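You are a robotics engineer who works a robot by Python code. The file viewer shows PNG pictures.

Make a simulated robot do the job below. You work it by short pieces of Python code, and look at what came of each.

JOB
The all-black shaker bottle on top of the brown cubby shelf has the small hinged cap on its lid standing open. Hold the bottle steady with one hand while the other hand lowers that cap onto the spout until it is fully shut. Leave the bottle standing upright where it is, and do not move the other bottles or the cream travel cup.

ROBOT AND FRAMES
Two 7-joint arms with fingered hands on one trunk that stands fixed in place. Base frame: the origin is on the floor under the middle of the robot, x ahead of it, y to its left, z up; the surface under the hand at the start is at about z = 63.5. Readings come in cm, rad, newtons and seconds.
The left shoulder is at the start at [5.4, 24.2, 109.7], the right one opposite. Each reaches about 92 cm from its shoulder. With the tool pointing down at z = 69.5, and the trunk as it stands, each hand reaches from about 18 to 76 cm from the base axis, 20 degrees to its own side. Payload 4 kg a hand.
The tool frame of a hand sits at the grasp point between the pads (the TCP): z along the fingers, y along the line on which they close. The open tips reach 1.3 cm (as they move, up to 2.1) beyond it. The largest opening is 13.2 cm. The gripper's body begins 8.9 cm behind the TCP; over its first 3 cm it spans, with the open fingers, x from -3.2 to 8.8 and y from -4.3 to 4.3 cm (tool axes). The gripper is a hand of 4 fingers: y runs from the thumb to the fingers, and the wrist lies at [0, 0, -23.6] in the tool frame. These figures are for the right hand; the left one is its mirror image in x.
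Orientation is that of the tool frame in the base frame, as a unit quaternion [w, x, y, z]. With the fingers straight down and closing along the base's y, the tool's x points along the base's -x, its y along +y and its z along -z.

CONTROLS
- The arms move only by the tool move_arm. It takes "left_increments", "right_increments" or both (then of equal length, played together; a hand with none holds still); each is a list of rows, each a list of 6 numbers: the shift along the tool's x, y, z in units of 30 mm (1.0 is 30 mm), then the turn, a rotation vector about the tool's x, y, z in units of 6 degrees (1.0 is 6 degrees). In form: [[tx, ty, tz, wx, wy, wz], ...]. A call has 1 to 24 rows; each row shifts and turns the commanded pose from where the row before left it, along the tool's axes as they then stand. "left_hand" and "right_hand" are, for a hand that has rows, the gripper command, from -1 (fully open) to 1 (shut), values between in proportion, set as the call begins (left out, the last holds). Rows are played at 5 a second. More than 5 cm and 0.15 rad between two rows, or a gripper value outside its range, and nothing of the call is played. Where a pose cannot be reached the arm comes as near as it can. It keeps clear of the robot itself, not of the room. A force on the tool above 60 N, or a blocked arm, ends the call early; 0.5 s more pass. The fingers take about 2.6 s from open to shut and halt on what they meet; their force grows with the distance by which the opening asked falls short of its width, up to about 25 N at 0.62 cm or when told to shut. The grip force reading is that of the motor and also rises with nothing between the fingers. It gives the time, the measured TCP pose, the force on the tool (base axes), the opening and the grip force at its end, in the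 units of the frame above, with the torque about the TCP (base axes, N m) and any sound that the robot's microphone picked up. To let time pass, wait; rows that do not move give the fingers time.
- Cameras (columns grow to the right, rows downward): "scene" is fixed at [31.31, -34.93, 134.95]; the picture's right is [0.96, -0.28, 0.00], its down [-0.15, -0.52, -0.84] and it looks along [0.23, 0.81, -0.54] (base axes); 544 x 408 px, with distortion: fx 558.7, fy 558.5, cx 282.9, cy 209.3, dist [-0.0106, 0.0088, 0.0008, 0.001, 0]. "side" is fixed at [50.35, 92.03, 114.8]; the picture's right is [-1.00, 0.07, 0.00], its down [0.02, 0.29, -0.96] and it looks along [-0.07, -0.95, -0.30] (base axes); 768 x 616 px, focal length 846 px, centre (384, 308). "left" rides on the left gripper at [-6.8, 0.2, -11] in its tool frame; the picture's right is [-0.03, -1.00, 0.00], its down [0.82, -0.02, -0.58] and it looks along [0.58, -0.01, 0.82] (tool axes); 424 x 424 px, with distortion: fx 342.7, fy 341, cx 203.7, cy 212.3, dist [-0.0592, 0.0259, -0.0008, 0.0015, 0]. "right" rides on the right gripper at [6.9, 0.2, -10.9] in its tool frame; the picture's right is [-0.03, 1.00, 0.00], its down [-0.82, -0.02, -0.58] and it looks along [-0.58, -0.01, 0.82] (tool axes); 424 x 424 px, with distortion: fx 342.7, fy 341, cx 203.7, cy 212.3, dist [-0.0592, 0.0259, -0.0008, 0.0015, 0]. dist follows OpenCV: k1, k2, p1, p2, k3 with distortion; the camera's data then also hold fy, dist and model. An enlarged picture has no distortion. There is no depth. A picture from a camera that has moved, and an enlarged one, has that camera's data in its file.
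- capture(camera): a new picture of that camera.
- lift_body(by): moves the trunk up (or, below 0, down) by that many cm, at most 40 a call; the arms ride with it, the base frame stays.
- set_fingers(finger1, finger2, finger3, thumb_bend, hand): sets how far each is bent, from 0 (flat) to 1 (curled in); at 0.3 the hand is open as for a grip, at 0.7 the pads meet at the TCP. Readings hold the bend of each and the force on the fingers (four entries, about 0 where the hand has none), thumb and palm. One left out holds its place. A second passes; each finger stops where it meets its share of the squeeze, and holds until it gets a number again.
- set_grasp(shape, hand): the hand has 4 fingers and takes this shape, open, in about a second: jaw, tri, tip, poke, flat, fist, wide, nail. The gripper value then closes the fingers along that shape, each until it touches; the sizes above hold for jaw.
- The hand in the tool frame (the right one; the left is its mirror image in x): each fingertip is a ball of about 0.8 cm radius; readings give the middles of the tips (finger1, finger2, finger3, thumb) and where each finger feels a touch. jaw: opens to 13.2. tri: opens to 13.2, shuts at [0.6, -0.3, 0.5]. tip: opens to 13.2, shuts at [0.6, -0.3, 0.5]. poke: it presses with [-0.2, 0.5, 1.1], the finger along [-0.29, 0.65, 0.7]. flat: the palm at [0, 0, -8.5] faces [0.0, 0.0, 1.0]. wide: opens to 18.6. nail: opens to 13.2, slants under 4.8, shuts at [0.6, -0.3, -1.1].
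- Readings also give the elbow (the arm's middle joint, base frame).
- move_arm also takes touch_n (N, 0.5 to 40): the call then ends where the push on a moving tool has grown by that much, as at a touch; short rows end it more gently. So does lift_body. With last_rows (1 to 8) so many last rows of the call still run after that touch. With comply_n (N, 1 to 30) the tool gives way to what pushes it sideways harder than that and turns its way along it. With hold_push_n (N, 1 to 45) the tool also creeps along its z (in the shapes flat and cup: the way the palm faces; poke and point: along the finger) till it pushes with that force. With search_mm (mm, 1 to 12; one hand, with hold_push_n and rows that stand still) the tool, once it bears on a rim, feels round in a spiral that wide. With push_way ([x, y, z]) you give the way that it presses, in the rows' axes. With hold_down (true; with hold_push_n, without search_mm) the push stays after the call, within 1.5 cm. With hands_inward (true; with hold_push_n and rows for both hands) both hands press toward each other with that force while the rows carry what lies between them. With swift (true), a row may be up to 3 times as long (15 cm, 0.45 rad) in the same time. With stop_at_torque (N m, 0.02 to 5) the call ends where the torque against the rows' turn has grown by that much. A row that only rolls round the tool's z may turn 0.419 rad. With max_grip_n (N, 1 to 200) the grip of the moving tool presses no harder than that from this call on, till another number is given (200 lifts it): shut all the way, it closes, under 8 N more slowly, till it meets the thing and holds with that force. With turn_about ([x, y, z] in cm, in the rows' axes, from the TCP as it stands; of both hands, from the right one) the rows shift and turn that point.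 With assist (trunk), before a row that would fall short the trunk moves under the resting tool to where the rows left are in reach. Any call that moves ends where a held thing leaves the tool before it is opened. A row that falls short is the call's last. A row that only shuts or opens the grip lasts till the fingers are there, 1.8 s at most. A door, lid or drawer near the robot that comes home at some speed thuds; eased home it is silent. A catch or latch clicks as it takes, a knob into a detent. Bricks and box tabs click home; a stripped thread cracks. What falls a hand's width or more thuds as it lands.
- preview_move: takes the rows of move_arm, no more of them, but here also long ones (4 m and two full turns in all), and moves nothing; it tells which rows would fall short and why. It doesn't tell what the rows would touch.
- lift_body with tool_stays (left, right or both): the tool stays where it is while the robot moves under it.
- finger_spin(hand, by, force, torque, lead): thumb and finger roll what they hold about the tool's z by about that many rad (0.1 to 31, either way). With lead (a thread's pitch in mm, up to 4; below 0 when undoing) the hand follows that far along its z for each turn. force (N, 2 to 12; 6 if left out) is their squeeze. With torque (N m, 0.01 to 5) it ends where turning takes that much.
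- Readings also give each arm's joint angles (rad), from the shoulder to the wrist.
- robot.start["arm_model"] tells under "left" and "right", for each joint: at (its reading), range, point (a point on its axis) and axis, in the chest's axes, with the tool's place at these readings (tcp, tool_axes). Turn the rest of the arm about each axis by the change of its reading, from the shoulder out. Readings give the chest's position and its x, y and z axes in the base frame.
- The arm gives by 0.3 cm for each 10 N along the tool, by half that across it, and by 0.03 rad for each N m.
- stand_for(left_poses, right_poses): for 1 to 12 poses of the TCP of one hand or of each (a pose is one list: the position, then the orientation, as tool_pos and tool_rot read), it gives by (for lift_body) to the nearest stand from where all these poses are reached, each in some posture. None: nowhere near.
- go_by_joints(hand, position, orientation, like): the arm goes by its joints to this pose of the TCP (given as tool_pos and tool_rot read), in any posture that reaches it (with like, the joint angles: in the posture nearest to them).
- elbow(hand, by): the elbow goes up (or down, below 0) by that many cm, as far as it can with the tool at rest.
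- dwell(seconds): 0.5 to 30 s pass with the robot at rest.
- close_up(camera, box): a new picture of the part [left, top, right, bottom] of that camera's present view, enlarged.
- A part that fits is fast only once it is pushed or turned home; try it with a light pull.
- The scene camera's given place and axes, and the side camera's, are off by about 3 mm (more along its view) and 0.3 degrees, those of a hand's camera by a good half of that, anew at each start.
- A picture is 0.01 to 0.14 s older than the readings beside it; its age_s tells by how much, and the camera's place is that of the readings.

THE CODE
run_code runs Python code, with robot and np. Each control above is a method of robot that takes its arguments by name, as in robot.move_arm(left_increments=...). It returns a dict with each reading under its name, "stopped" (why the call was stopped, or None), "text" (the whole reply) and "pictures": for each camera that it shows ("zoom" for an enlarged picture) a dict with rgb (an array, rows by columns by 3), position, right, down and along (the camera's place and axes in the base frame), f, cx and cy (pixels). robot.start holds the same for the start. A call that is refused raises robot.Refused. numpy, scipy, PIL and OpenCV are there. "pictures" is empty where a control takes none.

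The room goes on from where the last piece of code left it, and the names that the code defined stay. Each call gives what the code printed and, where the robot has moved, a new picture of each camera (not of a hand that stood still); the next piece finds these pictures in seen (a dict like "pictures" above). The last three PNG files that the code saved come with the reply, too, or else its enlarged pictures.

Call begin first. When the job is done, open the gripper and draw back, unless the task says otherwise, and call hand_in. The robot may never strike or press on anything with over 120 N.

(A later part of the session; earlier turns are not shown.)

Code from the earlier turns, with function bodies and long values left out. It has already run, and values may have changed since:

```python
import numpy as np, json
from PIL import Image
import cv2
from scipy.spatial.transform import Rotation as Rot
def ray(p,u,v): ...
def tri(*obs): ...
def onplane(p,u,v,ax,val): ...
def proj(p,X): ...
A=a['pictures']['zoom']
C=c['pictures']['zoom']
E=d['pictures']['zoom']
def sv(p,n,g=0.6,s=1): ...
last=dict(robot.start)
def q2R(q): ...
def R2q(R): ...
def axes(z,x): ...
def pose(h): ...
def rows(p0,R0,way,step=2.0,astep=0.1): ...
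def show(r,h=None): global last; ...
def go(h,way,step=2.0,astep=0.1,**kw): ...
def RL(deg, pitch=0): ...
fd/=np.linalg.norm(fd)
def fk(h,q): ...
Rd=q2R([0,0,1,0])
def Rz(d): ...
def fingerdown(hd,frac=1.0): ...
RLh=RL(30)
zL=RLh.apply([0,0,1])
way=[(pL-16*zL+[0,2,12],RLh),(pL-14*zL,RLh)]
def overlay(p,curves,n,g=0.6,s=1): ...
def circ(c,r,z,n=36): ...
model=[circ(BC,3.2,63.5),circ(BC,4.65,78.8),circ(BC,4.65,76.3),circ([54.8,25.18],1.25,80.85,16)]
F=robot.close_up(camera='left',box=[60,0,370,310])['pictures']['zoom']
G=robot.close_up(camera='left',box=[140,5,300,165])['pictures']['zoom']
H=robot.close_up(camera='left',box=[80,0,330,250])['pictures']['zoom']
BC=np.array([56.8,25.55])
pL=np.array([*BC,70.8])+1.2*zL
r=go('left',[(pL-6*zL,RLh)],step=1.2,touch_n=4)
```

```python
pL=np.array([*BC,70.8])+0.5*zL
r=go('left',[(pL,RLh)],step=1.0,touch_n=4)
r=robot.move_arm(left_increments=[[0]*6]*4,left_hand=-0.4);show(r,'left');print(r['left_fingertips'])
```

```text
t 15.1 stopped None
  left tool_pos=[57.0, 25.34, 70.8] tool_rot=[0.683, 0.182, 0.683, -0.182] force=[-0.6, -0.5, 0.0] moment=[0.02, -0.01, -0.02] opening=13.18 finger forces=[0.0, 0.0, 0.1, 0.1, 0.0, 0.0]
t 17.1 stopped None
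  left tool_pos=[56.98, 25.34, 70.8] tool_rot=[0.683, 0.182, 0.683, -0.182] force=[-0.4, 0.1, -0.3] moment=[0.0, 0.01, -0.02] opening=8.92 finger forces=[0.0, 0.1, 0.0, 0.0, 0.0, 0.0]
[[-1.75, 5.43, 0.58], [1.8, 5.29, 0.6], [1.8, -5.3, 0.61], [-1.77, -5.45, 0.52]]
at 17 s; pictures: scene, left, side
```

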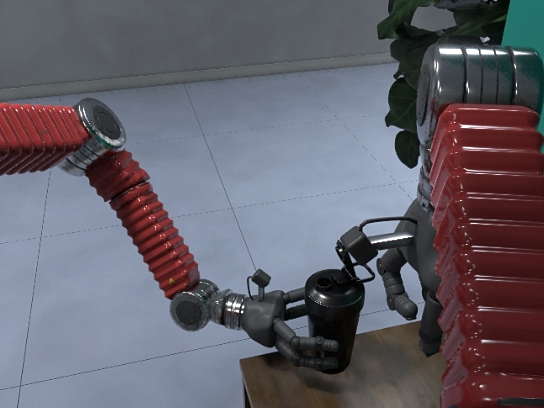

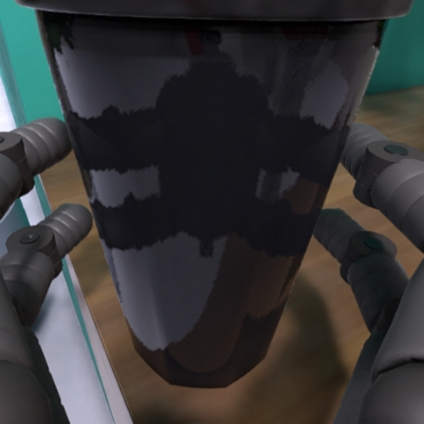

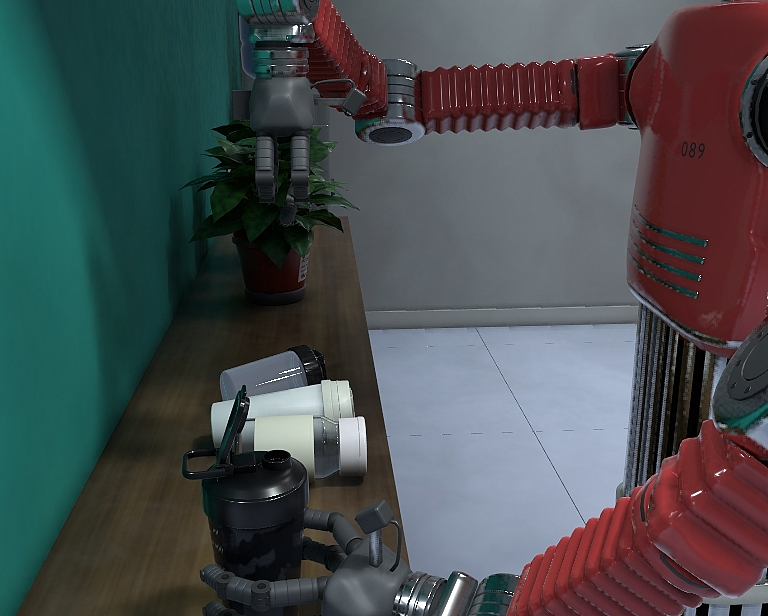

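```python
r=robot.move_arm(left_increments=[[0,-0.03,0.13,0,0,0]]);show(r,'left')
r=robot.move_arm(left_increments=[[0]*6]*8,left_hand=1,max_grip_n=6);show(r,'left');print(r['left_fingertips'])
r=robot.move_arm(left_increments=[[0]*6]*5,left_hand=1,max_grip_n=16);show(r,'left');print(r['left_fingertips']);print(r['text'])
z=robot.close_up(camera="side",box=[160,370,340,550]);sv(z['pictures']['zoom'],'a')
```

```text
t 17.6 stopped None
  left tool_pos=[57.35, 25.07, 70.77] tool_rot=[0.683, 0.183, 0.683, -0.183] force=[0.2, -1.0, 0.2] moment=[0.0, -0.01, 0.02] opening=8.95 finger forces=[0.0, 0.1, 0.0, 0.1, 0.0, 0.0]
t 20.4 stopped None
  left tool_pos=[57.33, 25.08, 70.79] tool_rot=[0.683, 0.183, 0.683, -0.182] force=[-0.1, 0.5, 0.0] moment=[-0.03, -0.05, 0.02] opening=6.7 finger forces=[4.3, 5.1, 4.2, 0.0, 4.5, 0.0]
[[-1.83, 4.36, 0.51], [1.76, 3.99, 0.56], [1.83, -3.87, 0.5], [-1.76, -4.36, 0.41]]
t 21.5 stopped None
  left tool_pos=[57.33, 25.08, 70.79] tool_rot=[0.683, 0.183, 0.683, -0.183] force=[-0.4, -0.2, 0.3] moment=[-0.02, -0.03, 0.0] opening=6.47 finger forces=[13.6, 13.3, 12.1, 0.0, 13.9, 0.0]
[[-1.82, 4.18, 0.49], [1.84, 3.89, 0.53], [1.81, -3.8, 0.41], [-1.79, -4.24, 0.49]]
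t: 21.5
left_tool_pos: [57.33, 25.08, 70.79]
left_tool_rot: [0.683, 0.183, 0.683, -0.183]
left_force: [-0.4, -0.2, 0.3]
left_mean force: [-0.22, -0.01, -0.29]
left_moment: [-0.02, -0.03, 0.0]
left_opening: 6.47
left_grip_force: 15.7
left_shape: jaw
left_bend: [0.5, 0.51, 0.52, 0.49]
left_finger forces: [13.6, 13.3, 12.1, 0.0, 13.9, 0.0]
left_fingertips: [[-1.82, 4.18, 0.49], [1.84, 3.89, 0.53], [1.81, -3.8, 0.41], [-1.79, -4.24, 0.49]]
left_touch: [[-1.89, 3.73, 0.33], [1.86, 3.41, 0.33], [1.77, -3.19, 0.16], [-1.94, -3.78, -0.14]]
left_joint angles: [1.127, 0.979, -2.019, 1.616, -1.548, -0.939, -1.929]
left_elbow: [23.05, 51.94, 96.92]
right_tool_pos: [54.37, -2.82, 96.86]
right_tool_rot: [-0.001, 0.0, 1.0, 0.0]
right_force: [1.0, -0.2, 0.4]
right_mean force: [0.09, -0.08, -0.3]
right_moment: [-0.04, 0.0, 0.02]
right_opening: 0.0
right_grip_force: 0.1
right_shape: poke
right_bend: [0.81, 0.81, 0.81, 0.31]
right_finger forces: [0.0, 0.1, 0.0, 0.0, 0.0, 0.0]
right_fingertips: [[1.8, 1.11, -3.28], [-1.78, 1.1, -3.34], [-1.78, -1.07, -3.34], [-0.02, -0.03, 0.55]]
right_joint angles: [1.592, 0.222, -1.093, 1.477, 1.408, -2.011, -0.379]
right_elbow: [40.38, -29.41, 107.17]
left joints allow a turn about the tool's z of: [1.047, -4.887]
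trunk travel left (down, up): [-32.5, 43.0]
chest position: [3.57, -0.04, 109.81]
chest axes: [[0.9913, 0.0, -0.1316], [0.0, 1.0, -0.0001], [0.1316, 0.0001, 0.9913]]
at 22 s; pictures: scene, left, side, a.png
```

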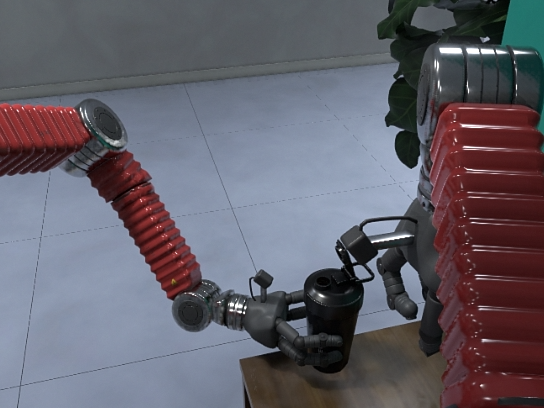

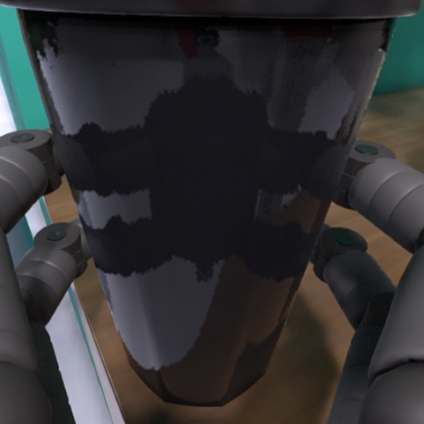

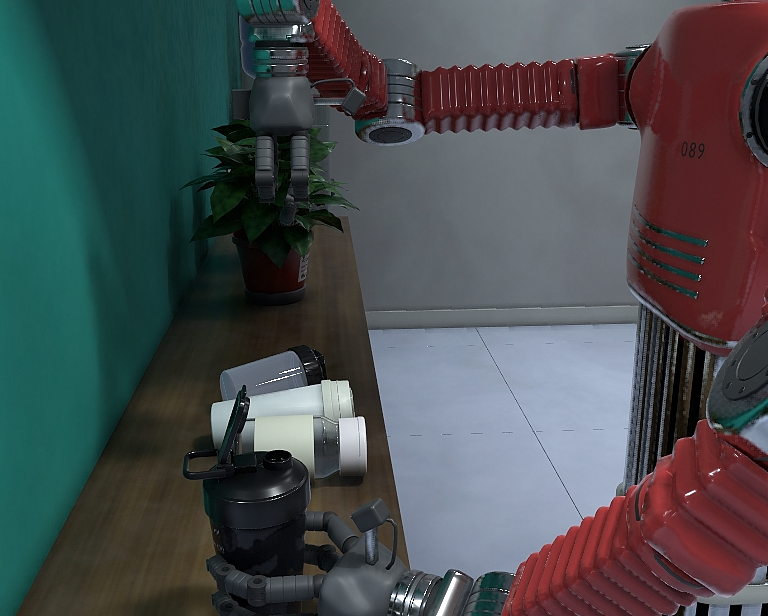

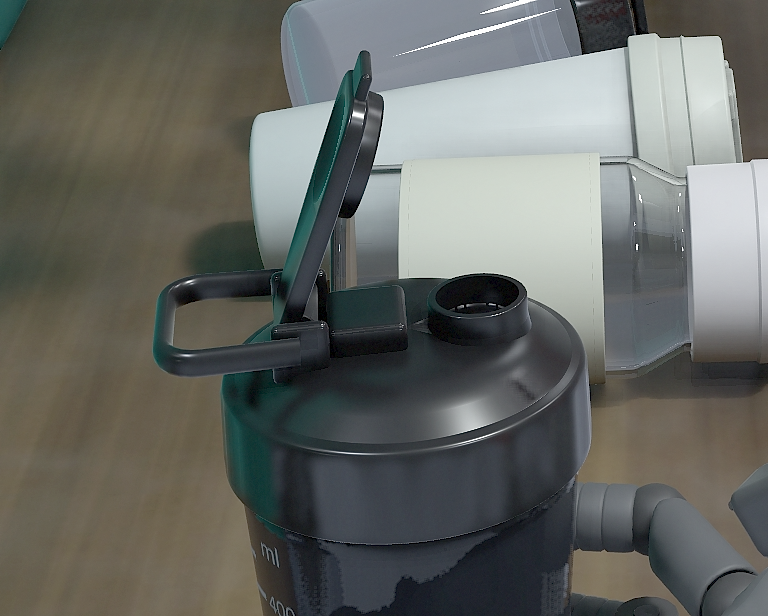

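```python
tipC=np.array([0,0,0.55])
def orient(yaw,hd,tilt):
    ax=np.array([-np.sin(np.radians(hd)),np.cos(np.radians(hd)),0])
    return Rot.from_rotvec(-ax*np.radians(tilt))*Rz(yaw)*Rd
for yaw in(180,-160,160,140):
  for hd,tilt in((90,35),(65,30),(65,38),(50,35)):
    R=orient(yaw,hd,tilt)
    res=[]
    for sg in(1,-1):
        y=yaw%360 if sg>0 else yaw%360-360
        way=[(np.array([54.3,2,96]),orient(y/2,hd,tilt/2)),(np.array([56,12,95]),R)]+[(np.array(P)-R.apply(tipC),R) for P in([61,26,92],[60.5,25.9,86.5],[54.6,25.2,82])]
        t=robot.preview_move(right_increments=rows(*pose('right'),way,10,0.4))['text'].split('\n')[0]
        res.append(t[:110])
    print(yaw,hd,tilt,'z',R.apply([0,0,1]).round(2),'finger',R.apply(fd).round(2),'\n   ',res)
```

```text
180 90 35 z [ 0.    0.57 -0.82] finger [-0.29 -0.13 -0.95] 
    ['right hand would fall short: row 7, 8, 9, 10, 11, 12 (row 7: joint 7 at its end (1 is at the shoulder); short ', 'every row is in reach']
180 65 30 z [ 0.21  0.45 -0.87] finger [-0.1  -0.25 -0.96] 
    ['right hand would fall short: row 8, 9, 10, 11, 12 (row 8: joint 7 at its end (1 is at the shoulder); short by ', 'every row is in reach']
180 65 38 z [ 0.26  0.56 -0.79] finger [-0.04 -0.12 -0.99] 
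    ['right hand would fall short: row 8, 9, 10, 11, 12 (row 8: joint 7 at its end (1 is at the shoulder); short by ', 'every row is in reach']
180 50 35 z [ 0.37  0.44 -0.82] finger [ 0.05 -0.25 -0.97] 
    ['right hand would fall short: row 8, 9, 10, 11, 12 (row 8: joint 7 at its end (1 is at the shoulder); short by ', 'every row is in reach']
-160 90 35 z [ 0.    0.57 -0.82] finger [-0.05 -0.18 -0.98] 
    ['right hand would fall short: row 8, 9, 10, 11, 12, 13, 14 (row 8: joint 7 at its end (1 is at the shoulder); s', 'every row is in reach']
-160 65 30 z [ 0.21  0.45 -0.87] finger [ 0.14 -0.31 -0.94] 
    ['right hand would fall short: row 9, 10, 11, 12, 13, 14 (row 9: joint 7 at its end (1 is at the shoulder); shor', 'every row is in reach']
-160 65 38 z [ 0.26  0.56 -0.79] finger [ 0.19 -0.19 -0.96] 
    ['right hand would fall short: row 9, 10, 11, 12, 13, 14 (row 9: joint 7 at its end (1 is at the shoulder); shor', 'every row is in reach']
-160 50 35 z [ 0.37  0.44 -0.82] finger [ 0.28 -0.32 -0.91] 
    ['right hand would fall short: row 9, 10, 11, 12, 13, 14 (row 9: joint 7 at its end (1 is at the shoulder); shor', 'every row is in reach']
160 90 35 z [ 0.    0.57 -0.82] finger [-0.5  -0.02 -0.87] 
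    ['right hand would fall short: row 8, 9, 10, 11, 12 (row 8: joint 7 at its end (1 is at the shoulder); short by ', 'every row is in reach']
160 65 30 z [ 0.21  0.45 -0.87] finger [-0.31 -0.11 -0.94] 
    ['right hand would fall short: row 9, 10, 11, 12 (row 9: joint 7 at its end (1 is at the shoulder); short by 5.8', "right hand would fall short: row 14 (row 14: the arm would meet the robot's body; short by 3.7 cm and 0.0 rad;"]
160 65 38 z [ 0.26  0.56 -0.79] finger [-0.25  0.01 -0.97] 
    ['right hand would fall short: row 10, 11 (row 10: joint 7 at its end (1 is at the shoulder); short by 6.5 cm an', 'every row is in reach']
160 50 35 z [ 0.37  0.44 -0.82] finger [-0.15 -0.11 -0.98] 
    ['every row is in reach', "right hand would fall short: row 14 (row 14: the arm would meet the robot's body; short by 0.9 cm and 0.0 rad;"]
140 90 35 z [ 0.    0.57 -0.82] finger [-0.64  0.15 -0.75] 
    ['right hand would fall short: row 10, 11 (row 10: joint 7 at its end (1 is at the shoulder); short by 4.2 cm an', 'every row is in reach']
140 65 30 z [ 0.21  0.45 -0.87] finger [-0.46  0.07 -0.88] 
    ['every row is in reach', "right hand would fall short: row 12, 13, 14 (row 12: the arm would meet the robot's body; short by 5.4 cm and "]
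140 65 38 z [ 0.26  0.56 -0.79] finger [-0.41  0.19 -0.89] 
    ['every row is in reach', "right hand would fall short: row 12, 13, 14 (row 12: the arm would meet the robot's body; short by 1.7 cm and "]
140 50 35 z [ 0.37  0.44 -0.82] finger [-0.31  0.09 -0.95] 
    ['every row is in reach', 'right hand would fall short: row 11, 12, 13, 14 (row 11: joint 5, 7 at its end (1 is at the shoulder); short b']
at 22 s; pictures: scene, side
```

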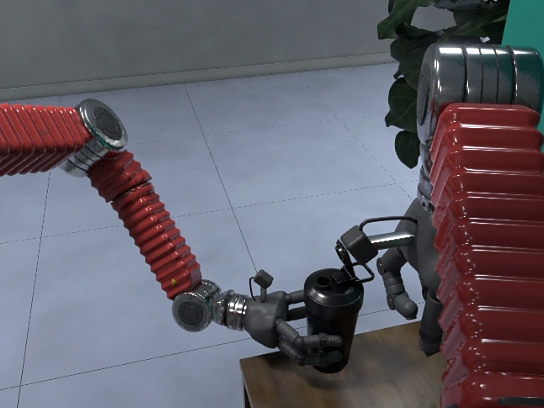

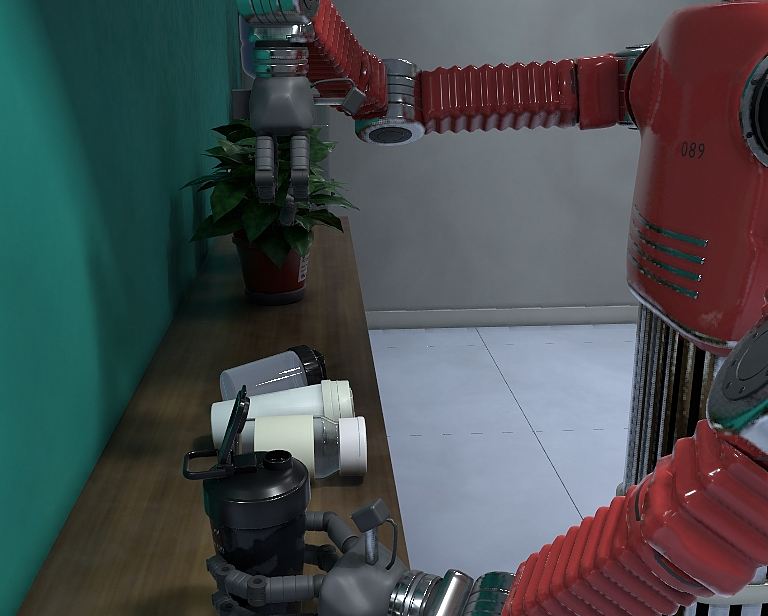

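```python
RR=orient(-180,80,35)
way=[(np.array([54.3,0,96]),orient(-90,80,17)),(np.array([56,10,95]),RR)]
full=way+[(np.array(P)-RR.apply(tipC),RR) for P in([61.5,26,93],[61.5,26,86],[54.6,25.2,81.5])]
print(robot.preview_move(right_increments=rows(*pose('right'),full,10,0.4))['text'])
r=go('right',way,step=2,astep=0.1);print(r['right_joint angles'],r['right_elbow']);show(r,'left')
```

```text
every row is in reach
right fingertips at the last pose, as now bent (base frame): [[55.9, 22.0, 84.4], [52.3, 22.1, 84.0], [52.3, 24.0, 85.3], [54.5, 25.1, 81.7]]
t 27.3 stopped None
  right tool_pos=[55.04, 4.87, 95.55] tool_rot=[-0.206, 0.897, 0.38, 0.094] force=[-0.3, 0.2, -1.0] moment=[0.0, 0.0, 0.02] opening=0.0 finger forces=[0.1, 0.0, 0.0, 0.1, 0.0, 0.0]
t 29.3 stopped None
  right tool_pos=[55.79, 10.06, 95.06] tool_rot=[-0.296, 0.954, 0.001, 0.054] force=[-0.5, 0.4, 0.0] moment=[-0.01, -0.01, -0.01] opening=0.0 finger forces=[0.1, 0.0, 0.1, 0.1, 0.0, 0.0]
[1.513, 0.279, -1.166, 1.569, 1.478, -1.312, 2.789] [39.74, -31.35, 104.34]
t 29.3 stopped None
  left tool_pos=[57.32, 25.07, 70.78] tool_rot=[0.684, 0.182, 0.683, -0.183] force=[-0.4, -0.6, 0.4] moment=[0.0, -0.02, -0.03] opening=6.48 finger forces=[13.5, 13.1, 12.1, 0.1, 13.9, 0.0]
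at 29 s; pictures: scene, right, left, side
```

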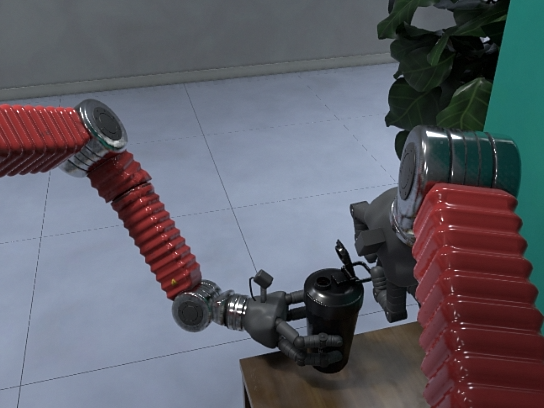

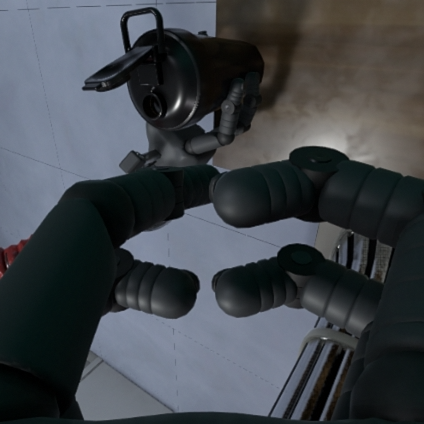

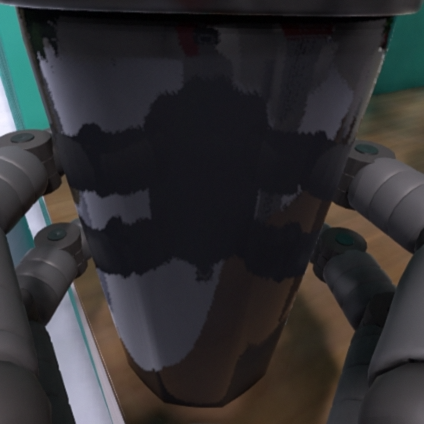

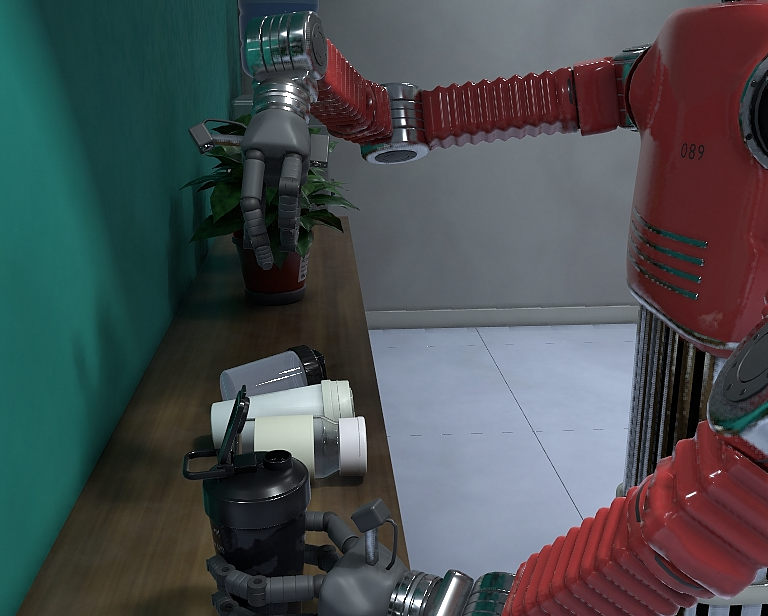

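```python
J=robot.close_up(camera='right',box=[70,0,220,150])['pictures']['zoom']
hinge=np.array([59.0,25.75,81.0]);spout=np.array([54.72,25.22,80.95])
overlay(J,[circ(spout,1.25,80.95,16),[hinge,[57.03,25.79,87.7]],circ([56.65,25.45],4.65,79.2)],'a',s=2)
def tipgo(pts,**kw): return go('right',[(np.array(P,float)-RR.apply(tipC),RR) for P in pts],**kw)
def tip(): 
    p,R=pose('right');return (p+R.apply(last['right_fingertips'][3])).round(2)
r=tipgo([[61.3,26.0,92]],step=1.5);print(r['right_joint angles'],tip())
z=robot.close_up(camera="side",box=[140,300,360,520]);sv(z['pictures']['zoom'],'b')
```

```text
t 32.1 stopped None
  right tool_pos=[61.17, 25.51, 92.69] tool_rot=[-0.296, 0.954, 0.002, 0.053] force=[-0.4, 0.1, 0.3] moment=[0.01, 0.06, 0.0] opening=0.0 finger forces=[0.0, 0.1, 0.0, 0.0, 0.0, 0.0]
[1.578, -0.236, -1.197, 0.824, 1.442, -1.213, 2.546] [61.2  25.85 92.25]
at 32 s; pictures: scene, right, left, side, a.png, b.png
```

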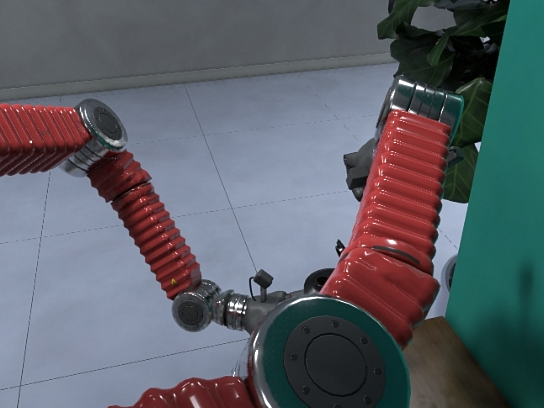

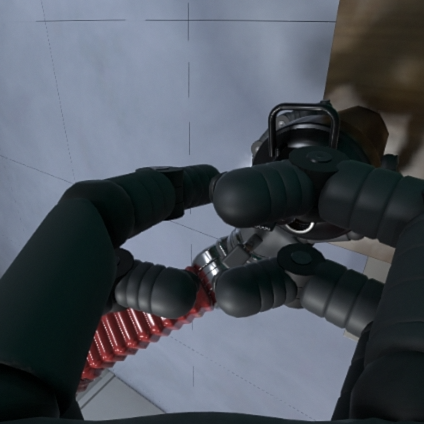

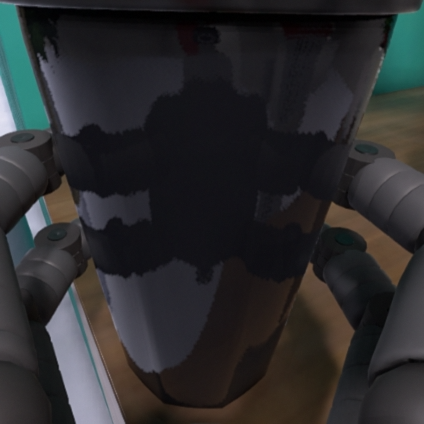

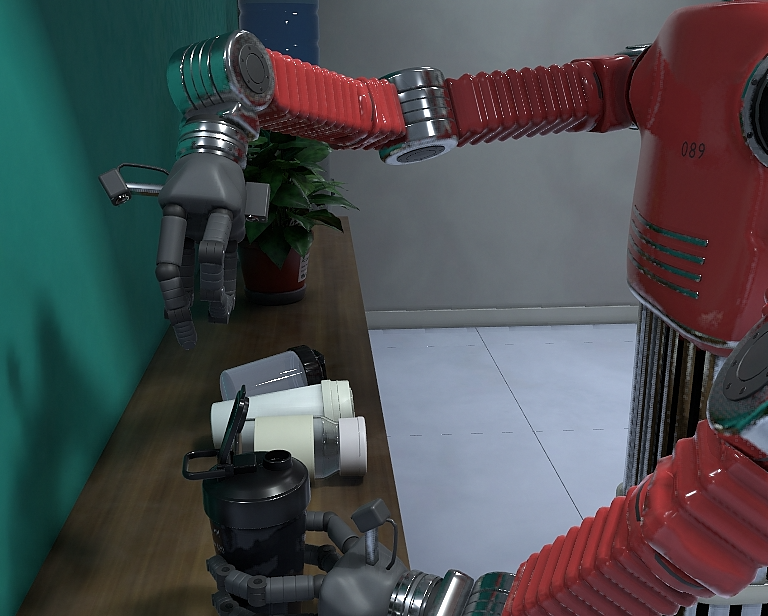

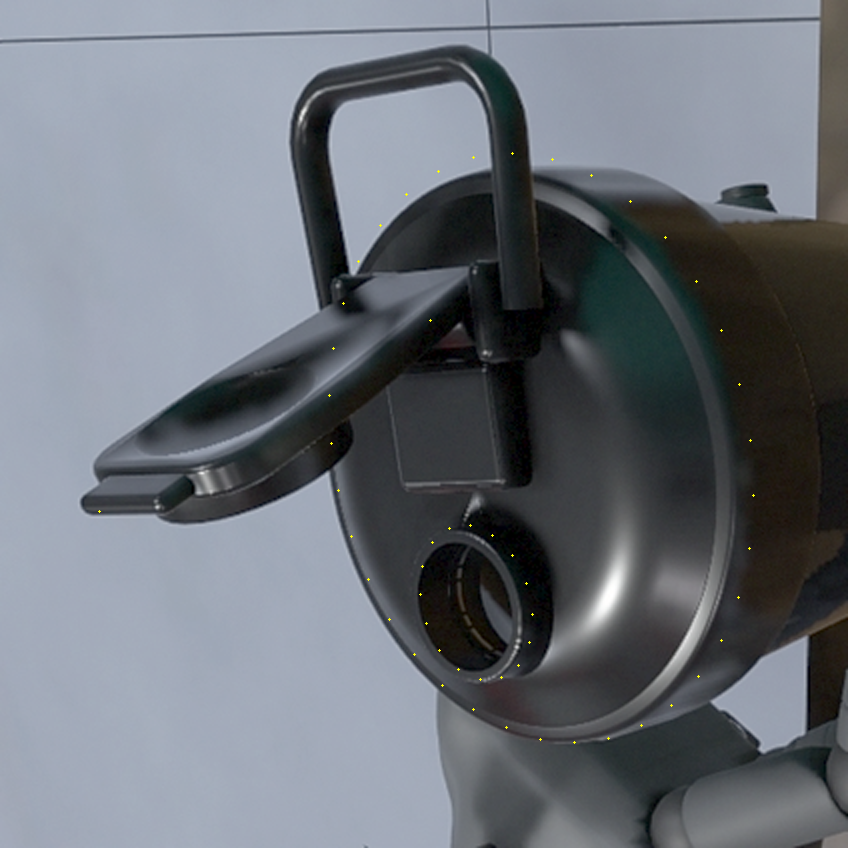

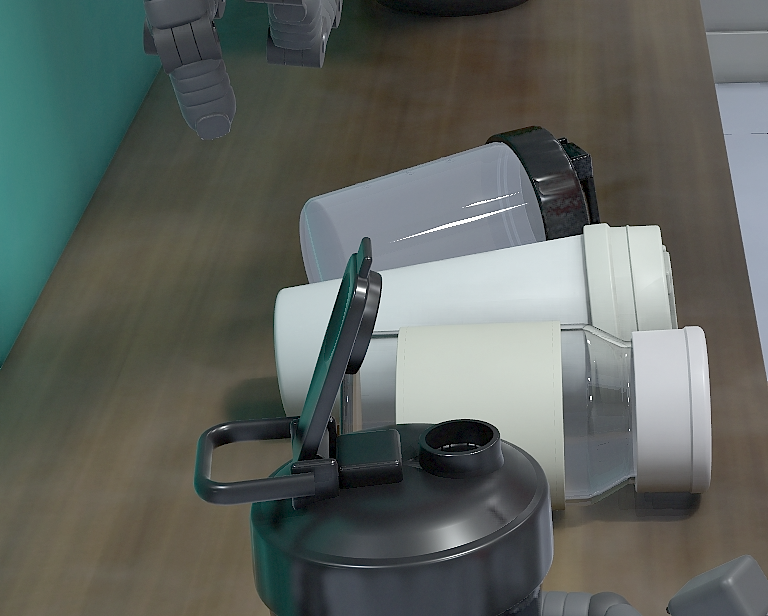

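```python
hinge=np.array([59.1,25.8,80.9]);u=np.array([-0.991,-0.13,0]);ez=np.array([0,0,1.])
def arc(th,s=4.6,n=1.7):
    t=np.radians(th);return hinge+s*(u*np.cos(t)+ez*np.sin(t))+n*(-u*np.sin(t)+ez*np.cos(t))
r=tipgo([arc(92)+[0,0,0.3]],step=1.0,touch_n=4);print(tip())
z=robot.close_up(camera="side",box=[150,350,340,540]);sv(z['pictures']['zoom'],'a')
if not r['stopped']:
    r=tipgo([arc(t) for t in range(85,39,-5)],step=0.5,touch_n=6);print(tip());show(r,'left')
z=robot.close_up(camera="side",box=[150,350,340,540]);sv(z['pictures']['zoom'],'b')
```

```text
t 35.0 stopped None
  right tool_pos=[61.02, 25.9, 86.0] tool_rot=[-0.297, 0.954, -0.004, 0.05] force=[-0.3, 0.6, -0.8] moment=[0.01, 0.03, -0.01] opening=0.0 finger forces=[0.0, 0.0, 0.0, 0.0, 0.0, 0.0]
[61.05 26.24 85.56]
t 37.6 stopped None
  right tool_pos=[56.54, 25.07, 85.72] tool_rot=[-0.296, 0.954, 0.001, 0.051] force=[0.8, -1.0, -0.5] moment=[0.04, 0.01, -0.03] opening=0.0 finger forces=[0.1, 0.0, 0.0, 0.1, 0.1, 0.0]
[56.57 25.41 85.28]
t 37.6 stopped None
  left tool_pos=[57.33, 25.07, 70.8] tool_rot=[0.683, 0.182, 0.683, -0.183] force=[-0.7, 0.2, -0.3] moment=[0.0, 0.01, 0.0] opening=6.47 finger forces=[13.5, 12.8, 12.0, 0.0, 13.9, 0.0]
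at 38 s; pictures: scene, right, left, side, a.png, b.png
```

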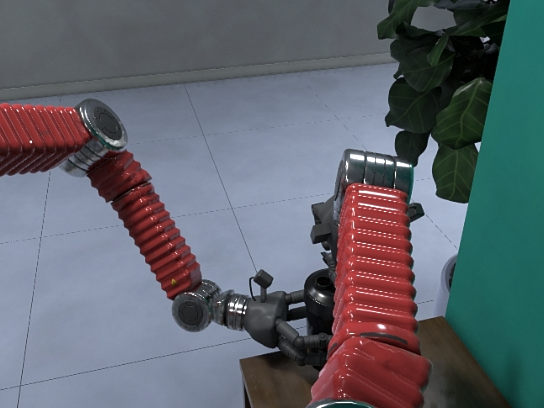

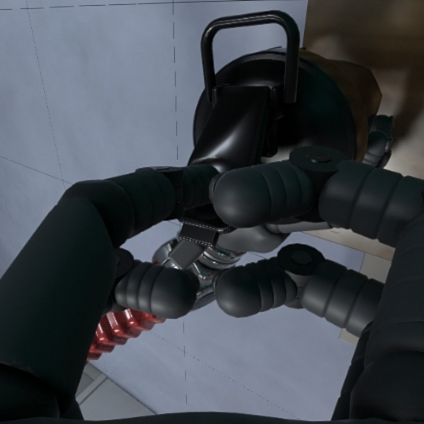

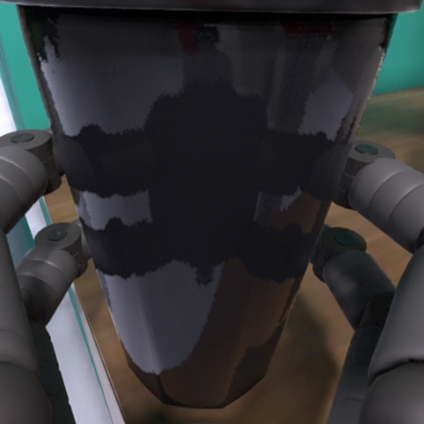

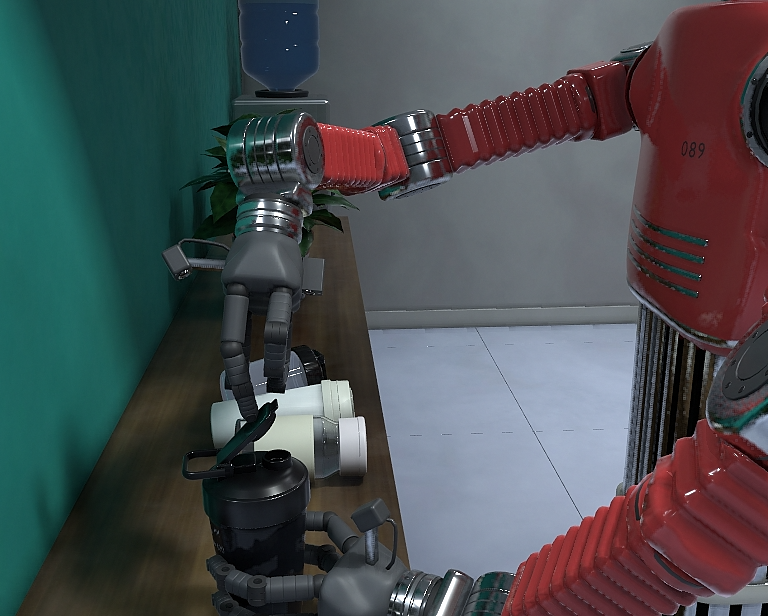

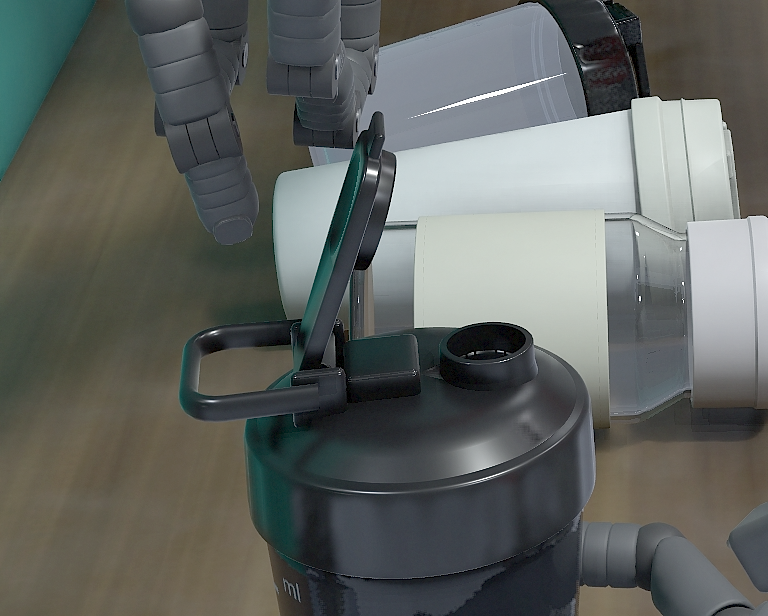

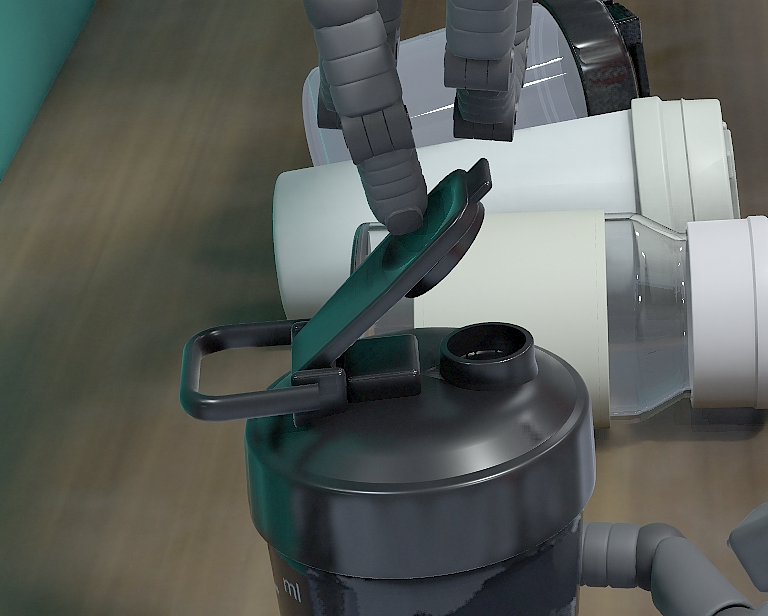

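```python
r=tipgo([arc(t,n=1.6) for t in range(35,-3,-3)],step=0.4,touch_n=5);print(tip());show(r,'left');print(r['text'][:400])
z=robot.close_up(camera="side",box=[170,390,330,530]);sv(z['pictures']['zoom'],'a')
```

```text
t 40.9 stopped None
  right tool_pos=[54.51, 24.9, 82.84] tool_rot=[-0.296, 0.954, 0.001, 0.051] force=[-0.2, 0.1, 0.6] moment=[0.03, 0.02, -0.01] opening=0.0 finger forces=[0.1, 0.1, 0.0, 0.0, 1.0, 0.1]
   heard click
[54.57 25.3  82.46]
t 40.9 stopped None
  left tool_pos=[57.32, 25.08, 70.78] tool_rot=[0.684, 0.182, 0.682, -0.183] force=[0.2, -0.4, 0.4] moment=[-0.05, -0.06, 0.01] opening=6.47 finger forces=[13.4, 12.9, 12.1, 0.0, 13.8, 0.0]
   heard click
t: 40.9
left_tool_pos: [57.32, 25.08, 70.78]
left_tool_rot: [0.684, 0.182, 0.682, -0.183]
left_force: [0.2, -0.4, 0.4]
left_moment: [-0.05, -0.06, 0.01]
left_opening: 6.47
left_grip_force: 15.6
left_shape: jaw
left_bend: [0.5, 0.52, 0.52, 0.49]
left_finger forces: [13.4, 12.9, 12.1, 0.0, 13.8, 0.0]
left_fingertips: [[-1.82, 4.18, 0.49], [1.84, 3.89, 0.53], [1.87, -3.69, 0.41], [-1.79, -4.24, 0.49]
at 41 s; pictures: scene, right, left, side, a.png
```

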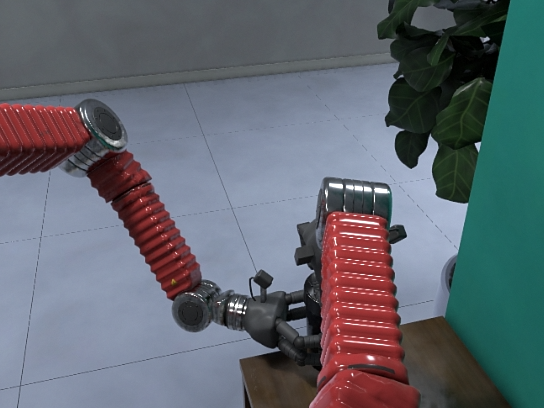

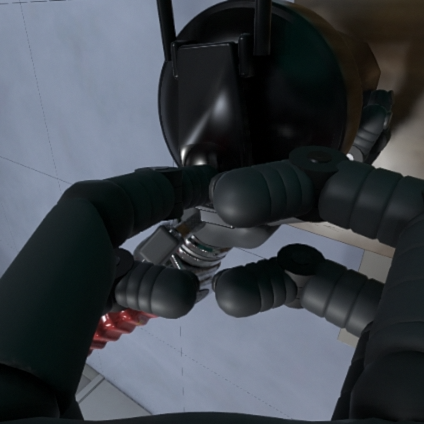

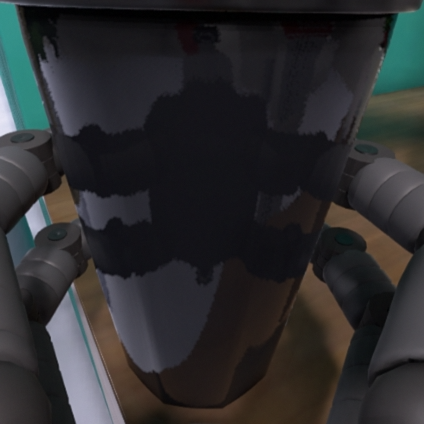

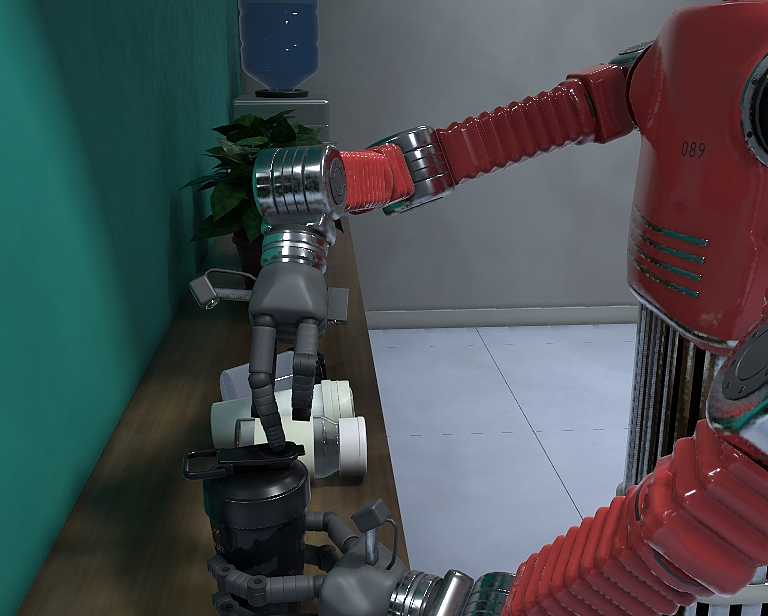

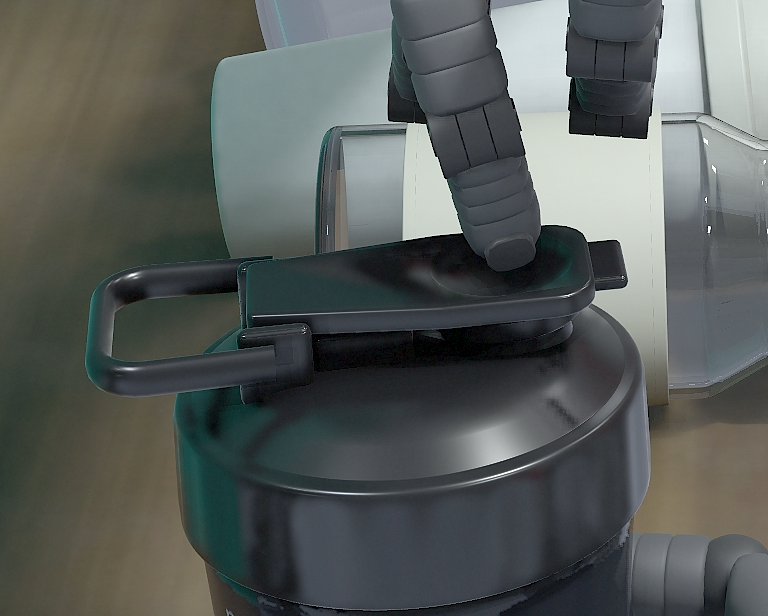

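```python
z0=robot.close_up(camera="side",box=[200,420,320,500])['pictures']['zoom'];sv(z0,'a')
p,R=pose('right')
r=go('right',[(p+[0,0,-0.8],RR)],step=0.06,touch_n=9);print(tip())
r=robot.dwell(seconds=0.6);show(r);print(tip(),r.get('right_mean force'))
z1=robot.close_up(camera="side",box=[200,420,320,500])['pictures']['zoom'];sv(z1,'b')
```

```text
t 44.0 stopped stopped in row 13 (right hand): the force on the tool changed by as much as was asked; the commanded pose now lies on the row's line, as far along as the tool got
  right tool_pos=[54.44, 25.1, 83.04] tool_rot=[-0.301, 0.952, 0.005, 0.053] force=[-0.7, 1.0, 4.2] moment=[0.07, 0.0, 0.03] opening=0.0 finger forces=[0.1, 0.0, 0.0, 0.0, 4.0, 0.1]
[54.63 25.28 82.69]
t 44.6 stopped None
  left tool_pos=[57.36, 25.05, 70.75] tool_rot=[0.684, 0.183, 0.682, -0.183] force=[-0.4, -0.6, 1.1] moment=[-0.02, -0.09, 0.0] opening=6.41 finger forces=[12.6, 12.9, 12.0, 0.1, 14.2, 0.0]
  right tool_pos=[54.49, 24.98, 82.95] tool_rot=[-0.298, 0.953, -0.001, 0.054] force=[-0.2, 0.5, 3.1] moment=[0.03, 0.0, 0.02] opening=0.0 finger forces=[0.0, 0.0, 0.0, 0.1, 2.8, 0.0]
[54.49 25.19 82.54] [-0.67, 0.89, 3.47]
at 45 s; pictures: scene, left, side, a.png, b.png
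```

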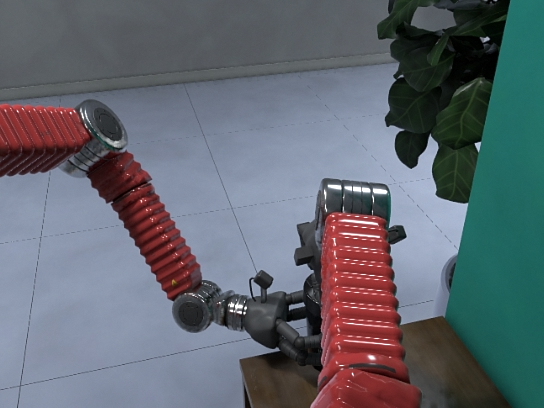

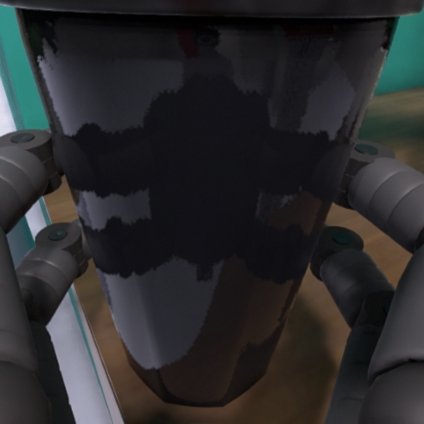

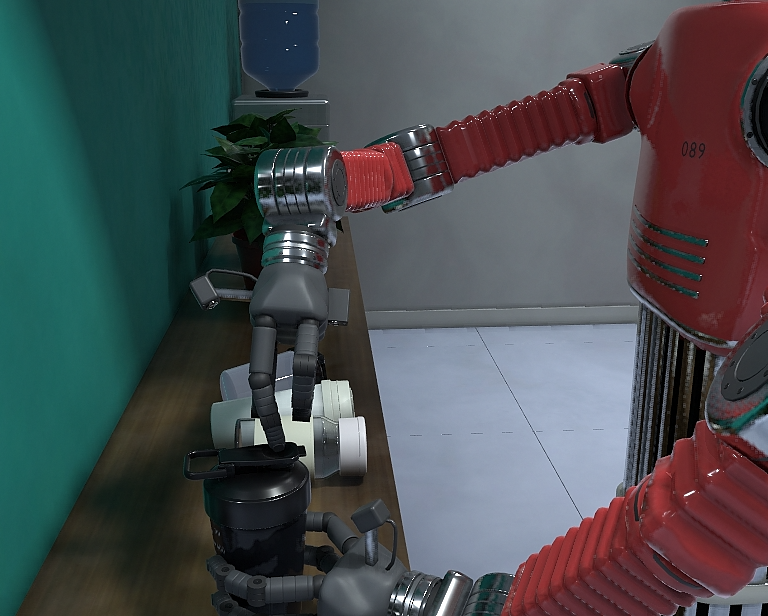

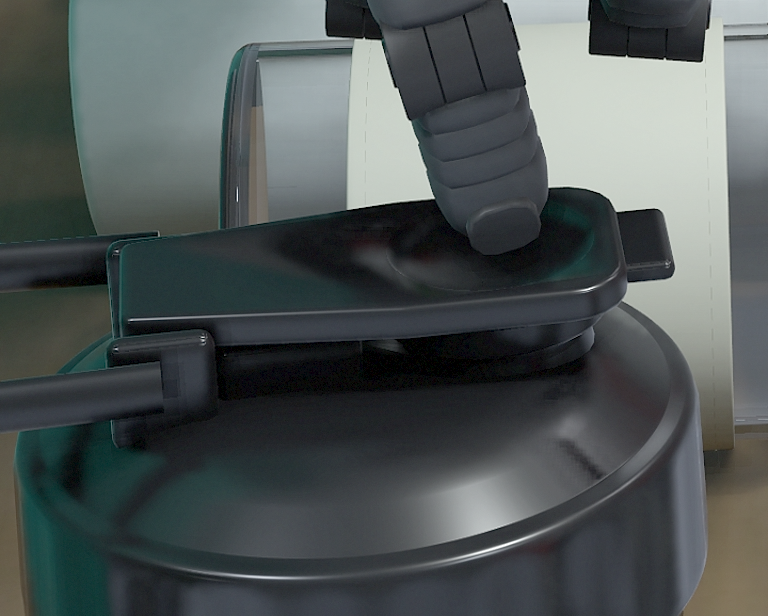

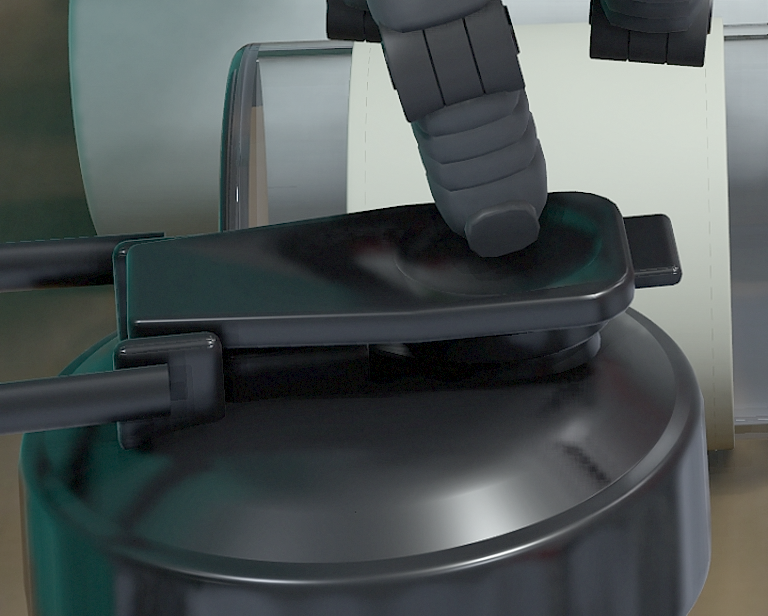

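```python
p,R=pose('right')
r=go('right',[(p+[0,0,2],RR)],step=0.5)
r=go('right',[(p+[0,-2,7],RR),(np.array([54,9,91.]),RR)],step=1.5)
r=robot.dwell(seconds=1.5);show(r)
K1=robot.close_up(camera="side",box=[200,420,320,500])['pictures']['zoom'];sv(K1,'a')
K2=robot.close_up(camera="scene",box=[295,245,385,320])['pictures']['zoom'];sv(K2,'b',s=2)
cr=robot.capture(camera='right')['pictures']['right'];uv=proj(cr,[56.6,25.4,80.5])[0];print(uv)
x0=int(np.clip(uv[0]-80,0,264));y0=int(np.clip(uv[1]-80,0,264))
K3=robot.close_up(camera="right",box=[x0,y0,x0+160,y0+160])['pictures']['zoom'];sv(K3,'c',s=2)
```

```text
t 45.9 stopped None
  right tool_pos=[54.4, 24.82, 84.73] tool_rot=[-0.293, 0.955, -0.001, 0.052] force=[-0.3, 0.4, -0.8] moment=[0.0, -0.04, 0.0] opening=0.0 finger forces=[0.0, 0.0, 0.0, 0.0, 0.0, 0.0]
t 49.1 stopped None
  right tool_pos=[54.05, 9.0, 90.93] tool_rot=[-0.296, 0.954, 0.002, 0.052] force=[-0.2, -0.5, -0.4] moment=[-0.01, 0.0, 0.0] opening=0.0 finger forces=[0.1, 0.0, 0.0, 0.1, 0.0, 0.0]
t 50.6 stopped None
  left tool_pos=[57.38, 25.08, 70.74] tool_rot=[0.684, 0.183, 0.682, -0.184] force=[0.8, -0.2, 4.0] moment=[-0.03, -0.07, 0.01] opening=6.4 finger forces=[12.7, 12.8, 12.2, 0.1, 13.8, 0.1]
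  right tool_pos=[54.06, 9.05, 90.92] tool_rot=[-0.296, 0.954, 0.002, 0.052] force=[1.2, 0.1, 0.8] moment=[0.01, 0.0, 0.02] opening=0.0 finger forces=[0.0, 0.0, 0.0, 0.0, 0.0, 0.1]
[109.99422099  67.60837556]
at 51 s; pictures: scene, right, left, side, a.png, b.png, c.png
```

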